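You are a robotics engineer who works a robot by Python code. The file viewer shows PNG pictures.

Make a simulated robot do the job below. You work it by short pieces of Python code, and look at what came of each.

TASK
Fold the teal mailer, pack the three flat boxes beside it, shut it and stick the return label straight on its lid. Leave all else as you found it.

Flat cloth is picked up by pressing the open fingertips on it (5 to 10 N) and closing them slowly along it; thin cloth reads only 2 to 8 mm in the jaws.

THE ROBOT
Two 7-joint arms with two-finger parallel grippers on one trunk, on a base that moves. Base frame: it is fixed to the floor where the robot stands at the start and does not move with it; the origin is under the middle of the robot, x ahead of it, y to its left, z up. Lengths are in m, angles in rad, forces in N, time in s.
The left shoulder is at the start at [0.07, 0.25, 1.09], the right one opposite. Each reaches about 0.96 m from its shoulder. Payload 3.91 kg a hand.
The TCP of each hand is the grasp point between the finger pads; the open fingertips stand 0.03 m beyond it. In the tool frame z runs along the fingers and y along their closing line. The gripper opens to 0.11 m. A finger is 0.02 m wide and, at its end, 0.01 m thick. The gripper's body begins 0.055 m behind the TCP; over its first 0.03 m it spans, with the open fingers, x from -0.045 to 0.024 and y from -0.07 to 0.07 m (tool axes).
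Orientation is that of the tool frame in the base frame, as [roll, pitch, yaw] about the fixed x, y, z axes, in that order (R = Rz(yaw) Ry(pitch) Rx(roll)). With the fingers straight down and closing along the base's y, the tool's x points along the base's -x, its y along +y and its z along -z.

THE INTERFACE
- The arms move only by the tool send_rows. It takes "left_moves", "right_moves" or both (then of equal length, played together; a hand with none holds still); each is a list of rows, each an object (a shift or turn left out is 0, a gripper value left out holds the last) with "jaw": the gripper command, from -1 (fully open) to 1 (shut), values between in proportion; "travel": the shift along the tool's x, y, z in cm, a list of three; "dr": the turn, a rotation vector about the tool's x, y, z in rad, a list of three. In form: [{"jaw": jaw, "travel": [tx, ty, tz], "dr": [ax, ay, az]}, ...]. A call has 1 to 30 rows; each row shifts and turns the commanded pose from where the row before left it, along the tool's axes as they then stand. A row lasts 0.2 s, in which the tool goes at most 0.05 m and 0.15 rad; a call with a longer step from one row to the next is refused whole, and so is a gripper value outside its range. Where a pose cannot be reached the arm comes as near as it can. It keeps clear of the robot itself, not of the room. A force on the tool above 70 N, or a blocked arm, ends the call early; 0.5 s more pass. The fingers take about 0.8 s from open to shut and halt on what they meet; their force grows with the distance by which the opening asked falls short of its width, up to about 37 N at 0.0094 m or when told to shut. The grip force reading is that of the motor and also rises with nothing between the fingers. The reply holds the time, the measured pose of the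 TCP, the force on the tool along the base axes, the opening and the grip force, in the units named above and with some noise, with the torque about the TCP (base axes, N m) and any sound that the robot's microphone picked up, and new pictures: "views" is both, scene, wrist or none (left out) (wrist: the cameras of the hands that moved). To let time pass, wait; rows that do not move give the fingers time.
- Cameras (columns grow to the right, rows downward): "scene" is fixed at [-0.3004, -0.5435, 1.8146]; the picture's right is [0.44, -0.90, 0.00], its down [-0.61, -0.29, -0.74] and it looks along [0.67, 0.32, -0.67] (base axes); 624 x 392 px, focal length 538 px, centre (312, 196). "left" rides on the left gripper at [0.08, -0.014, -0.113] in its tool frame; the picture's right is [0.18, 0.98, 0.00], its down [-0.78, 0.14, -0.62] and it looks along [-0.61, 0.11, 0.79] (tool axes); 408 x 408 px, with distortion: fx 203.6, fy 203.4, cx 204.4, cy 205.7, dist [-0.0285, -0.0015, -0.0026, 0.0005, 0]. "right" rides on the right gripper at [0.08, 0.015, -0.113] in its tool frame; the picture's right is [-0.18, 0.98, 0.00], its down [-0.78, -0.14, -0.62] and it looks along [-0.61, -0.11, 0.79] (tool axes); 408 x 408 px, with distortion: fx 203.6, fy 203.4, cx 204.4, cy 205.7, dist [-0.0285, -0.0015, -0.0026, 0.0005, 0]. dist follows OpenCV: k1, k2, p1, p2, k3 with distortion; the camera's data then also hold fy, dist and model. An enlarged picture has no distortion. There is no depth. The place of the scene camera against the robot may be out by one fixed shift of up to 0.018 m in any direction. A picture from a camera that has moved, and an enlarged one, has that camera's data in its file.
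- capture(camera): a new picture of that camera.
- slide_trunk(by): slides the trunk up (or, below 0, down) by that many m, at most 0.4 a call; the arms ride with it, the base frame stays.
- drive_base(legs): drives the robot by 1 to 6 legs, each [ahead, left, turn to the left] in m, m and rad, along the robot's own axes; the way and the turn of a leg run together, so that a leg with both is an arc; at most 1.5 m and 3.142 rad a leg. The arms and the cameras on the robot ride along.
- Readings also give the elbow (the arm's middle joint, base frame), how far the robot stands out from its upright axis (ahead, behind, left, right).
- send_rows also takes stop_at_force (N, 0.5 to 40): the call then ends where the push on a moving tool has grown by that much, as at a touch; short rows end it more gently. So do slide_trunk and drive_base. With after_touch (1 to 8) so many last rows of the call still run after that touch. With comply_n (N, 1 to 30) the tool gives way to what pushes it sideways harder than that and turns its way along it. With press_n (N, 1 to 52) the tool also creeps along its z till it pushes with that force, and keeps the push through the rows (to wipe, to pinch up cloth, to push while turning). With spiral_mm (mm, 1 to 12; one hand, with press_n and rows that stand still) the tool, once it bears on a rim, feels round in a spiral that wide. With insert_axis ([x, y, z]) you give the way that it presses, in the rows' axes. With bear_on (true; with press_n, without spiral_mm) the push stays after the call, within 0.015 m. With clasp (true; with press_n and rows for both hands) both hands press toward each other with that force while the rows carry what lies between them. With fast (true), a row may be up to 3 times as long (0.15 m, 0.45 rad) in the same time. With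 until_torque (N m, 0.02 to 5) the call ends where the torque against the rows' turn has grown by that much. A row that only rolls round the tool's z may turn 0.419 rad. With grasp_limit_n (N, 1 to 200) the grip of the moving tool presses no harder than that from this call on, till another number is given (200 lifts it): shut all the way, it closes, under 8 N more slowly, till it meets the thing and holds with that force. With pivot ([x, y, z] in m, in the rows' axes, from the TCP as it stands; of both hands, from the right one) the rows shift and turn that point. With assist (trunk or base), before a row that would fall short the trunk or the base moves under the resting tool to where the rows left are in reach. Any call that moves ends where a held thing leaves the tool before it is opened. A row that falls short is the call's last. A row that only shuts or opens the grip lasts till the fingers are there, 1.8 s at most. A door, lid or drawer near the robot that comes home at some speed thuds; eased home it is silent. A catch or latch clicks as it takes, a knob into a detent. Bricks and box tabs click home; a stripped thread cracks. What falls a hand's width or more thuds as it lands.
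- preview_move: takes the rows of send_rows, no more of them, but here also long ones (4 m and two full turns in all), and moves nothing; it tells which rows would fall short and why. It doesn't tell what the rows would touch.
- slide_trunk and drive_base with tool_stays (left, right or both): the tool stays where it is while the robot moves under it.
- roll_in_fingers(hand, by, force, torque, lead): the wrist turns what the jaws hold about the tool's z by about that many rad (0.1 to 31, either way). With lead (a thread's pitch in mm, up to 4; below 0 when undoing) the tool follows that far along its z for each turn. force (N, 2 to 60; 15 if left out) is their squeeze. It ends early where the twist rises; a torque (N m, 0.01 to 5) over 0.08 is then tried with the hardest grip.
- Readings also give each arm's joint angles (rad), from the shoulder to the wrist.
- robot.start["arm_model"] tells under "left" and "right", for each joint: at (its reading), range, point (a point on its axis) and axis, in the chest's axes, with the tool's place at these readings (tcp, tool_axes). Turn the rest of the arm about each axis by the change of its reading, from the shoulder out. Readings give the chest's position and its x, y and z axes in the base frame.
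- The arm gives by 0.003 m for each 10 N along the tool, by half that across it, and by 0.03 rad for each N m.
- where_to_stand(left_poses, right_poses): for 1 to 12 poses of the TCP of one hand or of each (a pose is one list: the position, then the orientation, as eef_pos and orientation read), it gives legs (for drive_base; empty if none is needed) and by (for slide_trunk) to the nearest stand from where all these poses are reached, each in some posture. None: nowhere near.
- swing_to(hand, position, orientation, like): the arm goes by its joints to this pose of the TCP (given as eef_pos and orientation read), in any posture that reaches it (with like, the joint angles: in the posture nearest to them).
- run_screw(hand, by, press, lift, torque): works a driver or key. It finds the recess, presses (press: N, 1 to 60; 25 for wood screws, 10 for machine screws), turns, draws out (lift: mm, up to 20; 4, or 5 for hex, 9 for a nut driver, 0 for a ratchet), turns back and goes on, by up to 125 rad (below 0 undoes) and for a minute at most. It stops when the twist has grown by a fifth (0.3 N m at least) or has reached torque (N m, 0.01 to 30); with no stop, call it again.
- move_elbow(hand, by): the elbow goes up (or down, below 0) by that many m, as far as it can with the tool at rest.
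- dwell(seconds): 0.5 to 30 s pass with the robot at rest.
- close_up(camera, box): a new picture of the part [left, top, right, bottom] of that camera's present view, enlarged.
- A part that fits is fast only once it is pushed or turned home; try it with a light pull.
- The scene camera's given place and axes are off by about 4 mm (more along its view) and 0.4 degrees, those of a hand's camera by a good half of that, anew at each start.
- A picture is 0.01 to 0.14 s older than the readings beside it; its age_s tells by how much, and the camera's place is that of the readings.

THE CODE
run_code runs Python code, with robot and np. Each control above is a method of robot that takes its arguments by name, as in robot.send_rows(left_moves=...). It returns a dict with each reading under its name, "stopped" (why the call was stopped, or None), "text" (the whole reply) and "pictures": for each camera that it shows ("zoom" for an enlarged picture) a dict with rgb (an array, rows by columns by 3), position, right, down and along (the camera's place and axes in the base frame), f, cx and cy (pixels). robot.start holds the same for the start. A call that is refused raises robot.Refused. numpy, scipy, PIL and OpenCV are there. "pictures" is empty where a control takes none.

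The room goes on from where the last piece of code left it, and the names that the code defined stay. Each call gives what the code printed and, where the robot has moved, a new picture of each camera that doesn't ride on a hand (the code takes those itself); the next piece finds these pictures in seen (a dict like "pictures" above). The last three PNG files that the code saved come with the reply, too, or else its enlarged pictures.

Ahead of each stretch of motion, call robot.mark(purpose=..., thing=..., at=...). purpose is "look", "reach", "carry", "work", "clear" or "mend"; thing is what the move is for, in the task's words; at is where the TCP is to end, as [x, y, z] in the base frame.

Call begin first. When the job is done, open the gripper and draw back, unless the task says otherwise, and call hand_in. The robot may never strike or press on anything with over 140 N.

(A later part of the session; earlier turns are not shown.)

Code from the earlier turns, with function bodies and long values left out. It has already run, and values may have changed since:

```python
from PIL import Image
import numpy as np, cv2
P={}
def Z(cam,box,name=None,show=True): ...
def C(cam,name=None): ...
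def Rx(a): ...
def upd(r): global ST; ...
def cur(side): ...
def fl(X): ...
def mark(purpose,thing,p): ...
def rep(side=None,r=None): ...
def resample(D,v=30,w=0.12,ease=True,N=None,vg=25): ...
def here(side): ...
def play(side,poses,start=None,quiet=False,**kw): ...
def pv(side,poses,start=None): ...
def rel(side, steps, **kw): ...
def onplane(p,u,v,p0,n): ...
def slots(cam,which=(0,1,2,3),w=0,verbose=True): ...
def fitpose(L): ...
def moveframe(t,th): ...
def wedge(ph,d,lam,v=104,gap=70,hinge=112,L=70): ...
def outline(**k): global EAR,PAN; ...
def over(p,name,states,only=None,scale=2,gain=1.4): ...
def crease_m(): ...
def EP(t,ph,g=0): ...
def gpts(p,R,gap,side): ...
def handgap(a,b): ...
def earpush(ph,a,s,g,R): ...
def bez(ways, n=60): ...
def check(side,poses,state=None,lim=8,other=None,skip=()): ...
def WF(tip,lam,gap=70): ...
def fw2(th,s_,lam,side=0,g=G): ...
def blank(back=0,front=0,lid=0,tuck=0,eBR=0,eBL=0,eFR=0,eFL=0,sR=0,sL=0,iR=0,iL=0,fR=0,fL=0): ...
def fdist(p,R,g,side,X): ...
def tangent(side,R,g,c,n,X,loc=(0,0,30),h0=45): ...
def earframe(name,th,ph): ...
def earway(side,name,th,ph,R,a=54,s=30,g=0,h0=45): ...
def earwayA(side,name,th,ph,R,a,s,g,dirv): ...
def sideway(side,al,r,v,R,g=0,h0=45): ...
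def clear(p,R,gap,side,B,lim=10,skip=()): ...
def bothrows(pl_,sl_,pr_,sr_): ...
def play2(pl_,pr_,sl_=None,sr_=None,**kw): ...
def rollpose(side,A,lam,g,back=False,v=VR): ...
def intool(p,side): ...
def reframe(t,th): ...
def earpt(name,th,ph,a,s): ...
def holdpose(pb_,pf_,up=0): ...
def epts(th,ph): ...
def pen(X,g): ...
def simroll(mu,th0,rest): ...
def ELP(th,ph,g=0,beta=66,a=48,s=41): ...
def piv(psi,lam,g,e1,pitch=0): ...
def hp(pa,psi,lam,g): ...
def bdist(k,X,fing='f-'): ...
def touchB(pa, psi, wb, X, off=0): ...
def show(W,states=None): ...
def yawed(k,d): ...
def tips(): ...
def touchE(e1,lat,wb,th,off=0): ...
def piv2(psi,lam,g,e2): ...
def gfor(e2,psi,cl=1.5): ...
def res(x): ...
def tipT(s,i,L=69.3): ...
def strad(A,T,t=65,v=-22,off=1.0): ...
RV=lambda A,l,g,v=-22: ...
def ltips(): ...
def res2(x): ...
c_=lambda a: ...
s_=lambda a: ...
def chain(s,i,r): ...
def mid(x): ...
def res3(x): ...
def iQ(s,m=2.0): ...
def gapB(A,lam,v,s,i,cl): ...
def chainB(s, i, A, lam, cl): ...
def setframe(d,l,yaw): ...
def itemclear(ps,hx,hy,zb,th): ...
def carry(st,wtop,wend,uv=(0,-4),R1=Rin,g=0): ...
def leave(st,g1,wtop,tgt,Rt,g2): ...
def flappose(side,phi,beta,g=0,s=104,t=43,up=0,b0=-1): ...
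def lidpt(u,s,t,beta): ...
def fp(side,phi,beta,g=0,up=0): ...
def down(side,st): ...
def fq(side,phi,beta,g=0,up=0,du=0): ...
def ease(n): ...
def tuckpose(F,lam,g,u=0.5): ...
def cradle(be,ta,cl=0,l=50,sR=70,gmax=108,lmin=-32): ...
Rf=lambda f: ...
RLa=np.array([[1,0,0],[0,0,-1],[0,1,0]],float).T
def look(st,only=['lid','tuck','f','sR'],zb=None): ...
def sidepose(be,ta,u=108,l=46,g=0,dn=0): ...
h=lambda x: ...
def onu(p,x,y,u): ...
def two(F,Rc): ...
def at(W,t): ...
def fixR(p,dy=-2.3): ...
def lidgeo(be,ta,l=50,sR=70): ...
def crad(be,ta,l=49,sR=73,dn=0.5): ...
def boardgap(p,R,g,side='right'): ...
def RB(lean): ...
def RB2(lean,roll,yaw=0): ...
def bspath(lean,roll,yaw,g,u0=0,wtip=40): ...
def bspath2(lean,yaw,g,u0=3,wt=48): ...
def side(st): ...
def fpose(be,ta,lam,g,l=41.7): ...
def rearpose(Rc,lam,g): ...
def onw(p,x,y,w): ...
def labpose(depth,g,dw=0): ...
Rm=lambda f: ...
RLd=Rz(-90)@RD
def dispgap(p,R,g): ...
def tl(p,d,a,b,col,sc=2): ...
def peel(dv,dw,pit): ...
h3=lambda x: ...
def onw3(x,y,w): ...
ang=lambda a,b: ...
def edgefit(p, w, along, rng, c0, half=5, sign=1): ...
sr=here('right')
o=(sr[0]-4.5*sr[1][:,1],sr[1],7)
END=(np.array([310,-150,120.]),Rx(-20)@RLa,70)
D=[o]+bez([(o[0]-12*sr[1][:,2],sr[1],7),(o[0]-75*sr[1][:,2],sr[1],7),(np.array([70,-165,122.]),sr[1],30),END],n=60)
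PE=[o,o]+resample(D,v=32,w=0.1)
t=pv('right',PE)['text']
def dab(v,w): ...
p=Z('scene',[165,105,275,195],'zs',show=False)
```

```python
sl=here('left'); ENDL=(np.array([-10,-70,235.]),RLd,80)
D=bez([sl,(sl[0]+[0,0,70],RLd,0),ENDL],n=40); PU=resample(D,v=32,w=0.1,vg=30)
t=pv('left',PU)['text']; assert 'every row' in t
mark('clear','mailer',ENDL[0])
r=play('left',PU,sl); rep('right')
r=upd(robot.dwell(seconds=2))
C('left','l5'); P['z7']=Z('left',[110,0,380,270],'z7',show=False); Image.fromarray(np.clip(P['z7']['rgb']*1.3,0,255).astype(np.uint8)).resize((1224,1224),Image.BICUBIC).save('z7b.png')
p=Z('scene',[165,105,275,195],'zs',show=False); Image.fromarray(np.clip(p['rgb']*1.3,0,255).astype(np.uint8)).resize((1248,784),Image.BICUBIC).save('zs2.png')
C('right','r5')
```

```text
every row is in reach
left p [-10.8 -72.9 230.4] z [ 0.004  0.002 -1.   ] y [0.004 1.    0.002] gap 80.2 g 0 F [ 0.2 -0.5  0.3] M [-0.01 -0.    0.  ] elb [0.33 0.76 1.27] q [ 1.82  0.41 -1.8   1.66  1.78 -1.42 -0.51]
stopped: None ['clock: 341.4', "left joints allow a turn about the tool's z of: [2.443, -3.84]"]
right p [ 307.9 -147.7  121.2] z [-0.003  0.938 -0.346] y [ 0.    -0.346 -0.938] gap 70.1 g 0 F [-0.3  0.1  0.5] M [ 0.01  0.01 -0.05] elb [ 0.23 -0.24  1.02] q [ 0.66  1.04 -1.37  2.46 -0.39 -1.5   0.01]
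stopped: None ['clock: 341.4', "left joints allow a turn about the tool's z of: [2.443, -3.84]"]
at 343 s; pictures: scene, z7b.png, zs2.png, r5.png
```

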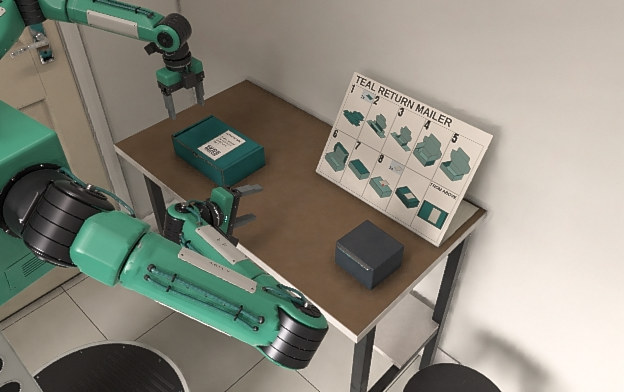

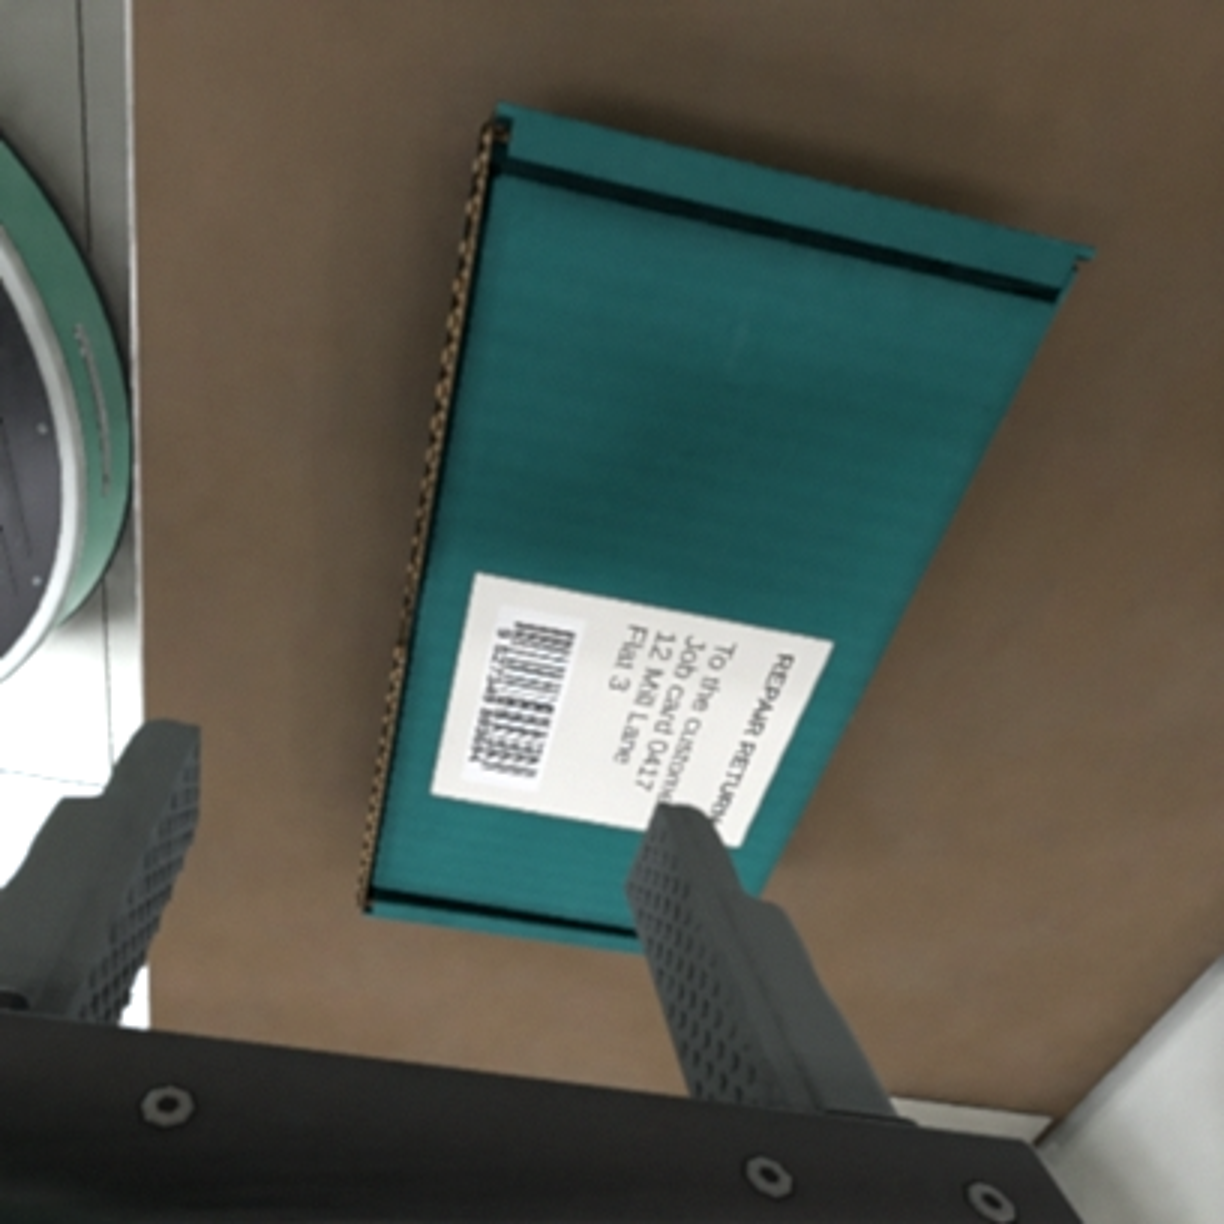

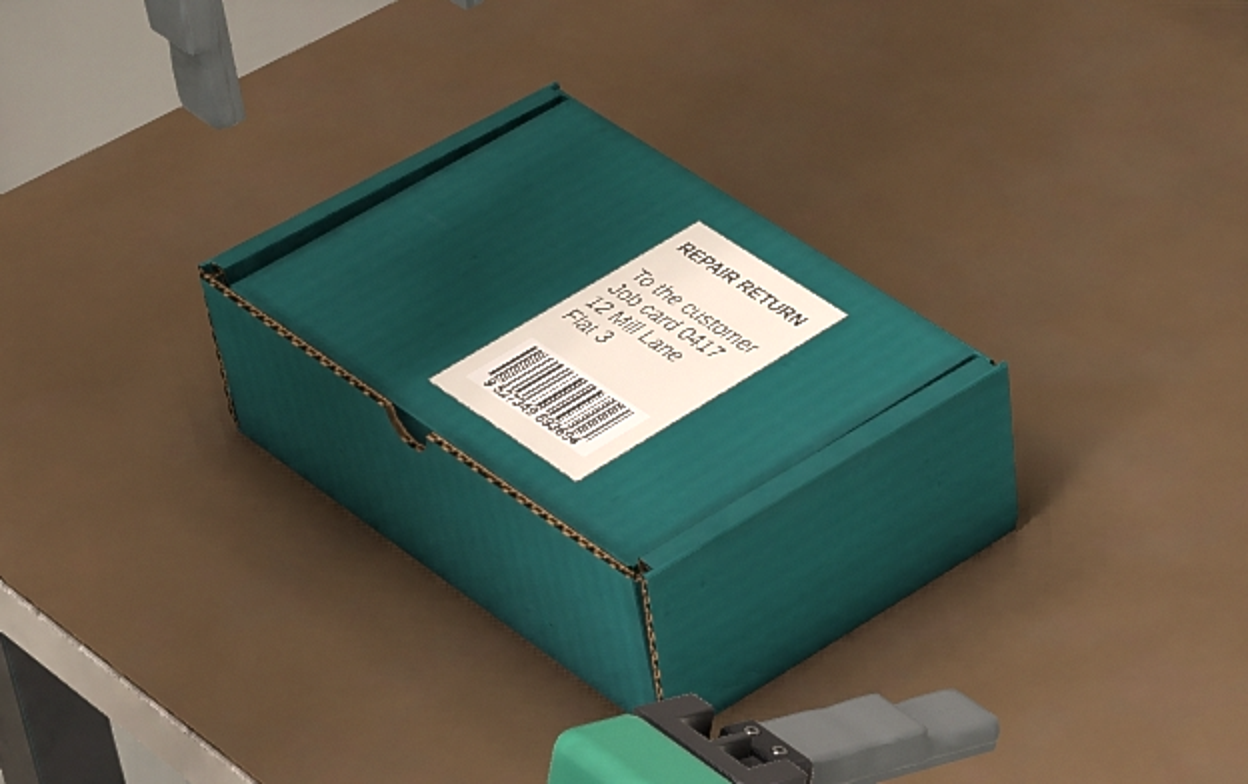

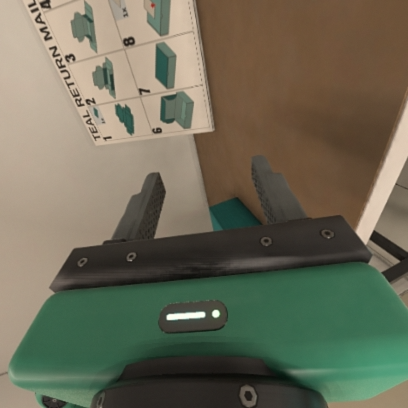

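```python
p=P['z7']
B4=[onw3(499,102,66.5),onw3(1098,251,66.5),onw3(364,915,66.5)]; L4=[onw3(476,573,64),onw3(833,642,67.3),onw3(741,848,67.3),onw3(430,794,64)]
print('box',B4); print('label',L4,'centre',np.mean(L4,0))
c=np.mean(L4,0)
print('far',edgefit(p,67.3,'u',(L4[1][0]+3,L4[1][0]+55),L4[1][1],3),'near',edgefit(p,64,'u',(L4[0][0]+3,L4[3][0]-3),L4[0][1],3),'lid back',edgefit(p,67.5,'u',(-95,50),B4[1][1]-1,3))
s0=robot.start['pictures']['scene']['rgb']; s1=C('scene')['rgb']
Image.fromarray(np.vstack([s0,s1])).resize((936,1176),Image.BICUBIC).save('cmp.png')
```

```text
box [array([-117.5,  -73.6,   66.5]), array([-117.2,   79.1,   66.5]), array([118.9, -73. ,  66.5])]
label [array([-14.4, -56.6,  64. ]), array([-14.6,  58.7,  67.3]), array([63.2, 60.4, 67.3]), array([ 62.9, -56.8,  64. ])] centre [24.275  1.425 65.65 ]
far (0.14, 59.1, 0.07) near (-0.02, -56.9, 0.05) lid back (0.2, 76.1, 0.07)
at 343 s; pictures: cmp.png
```

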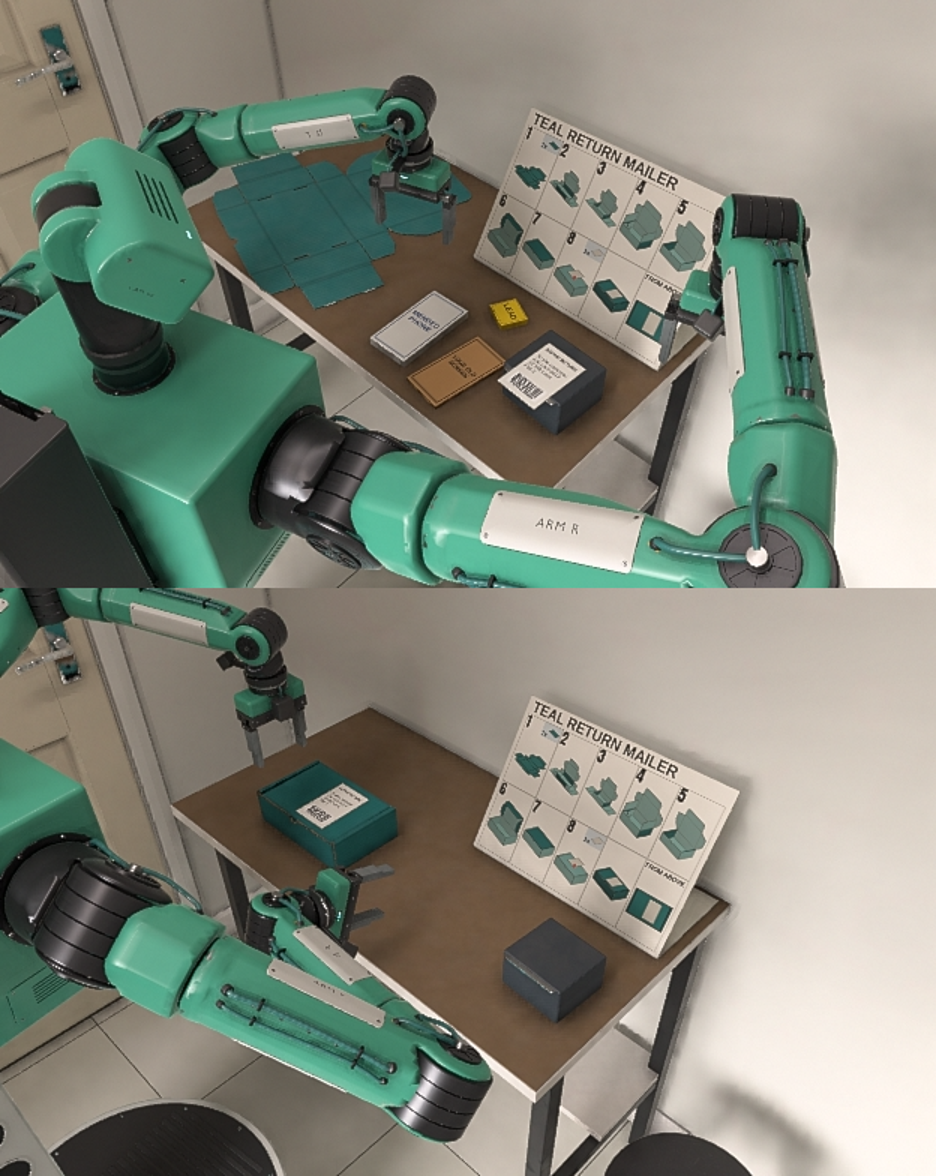

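Request:
hand_in()

```text
Handed in.
```

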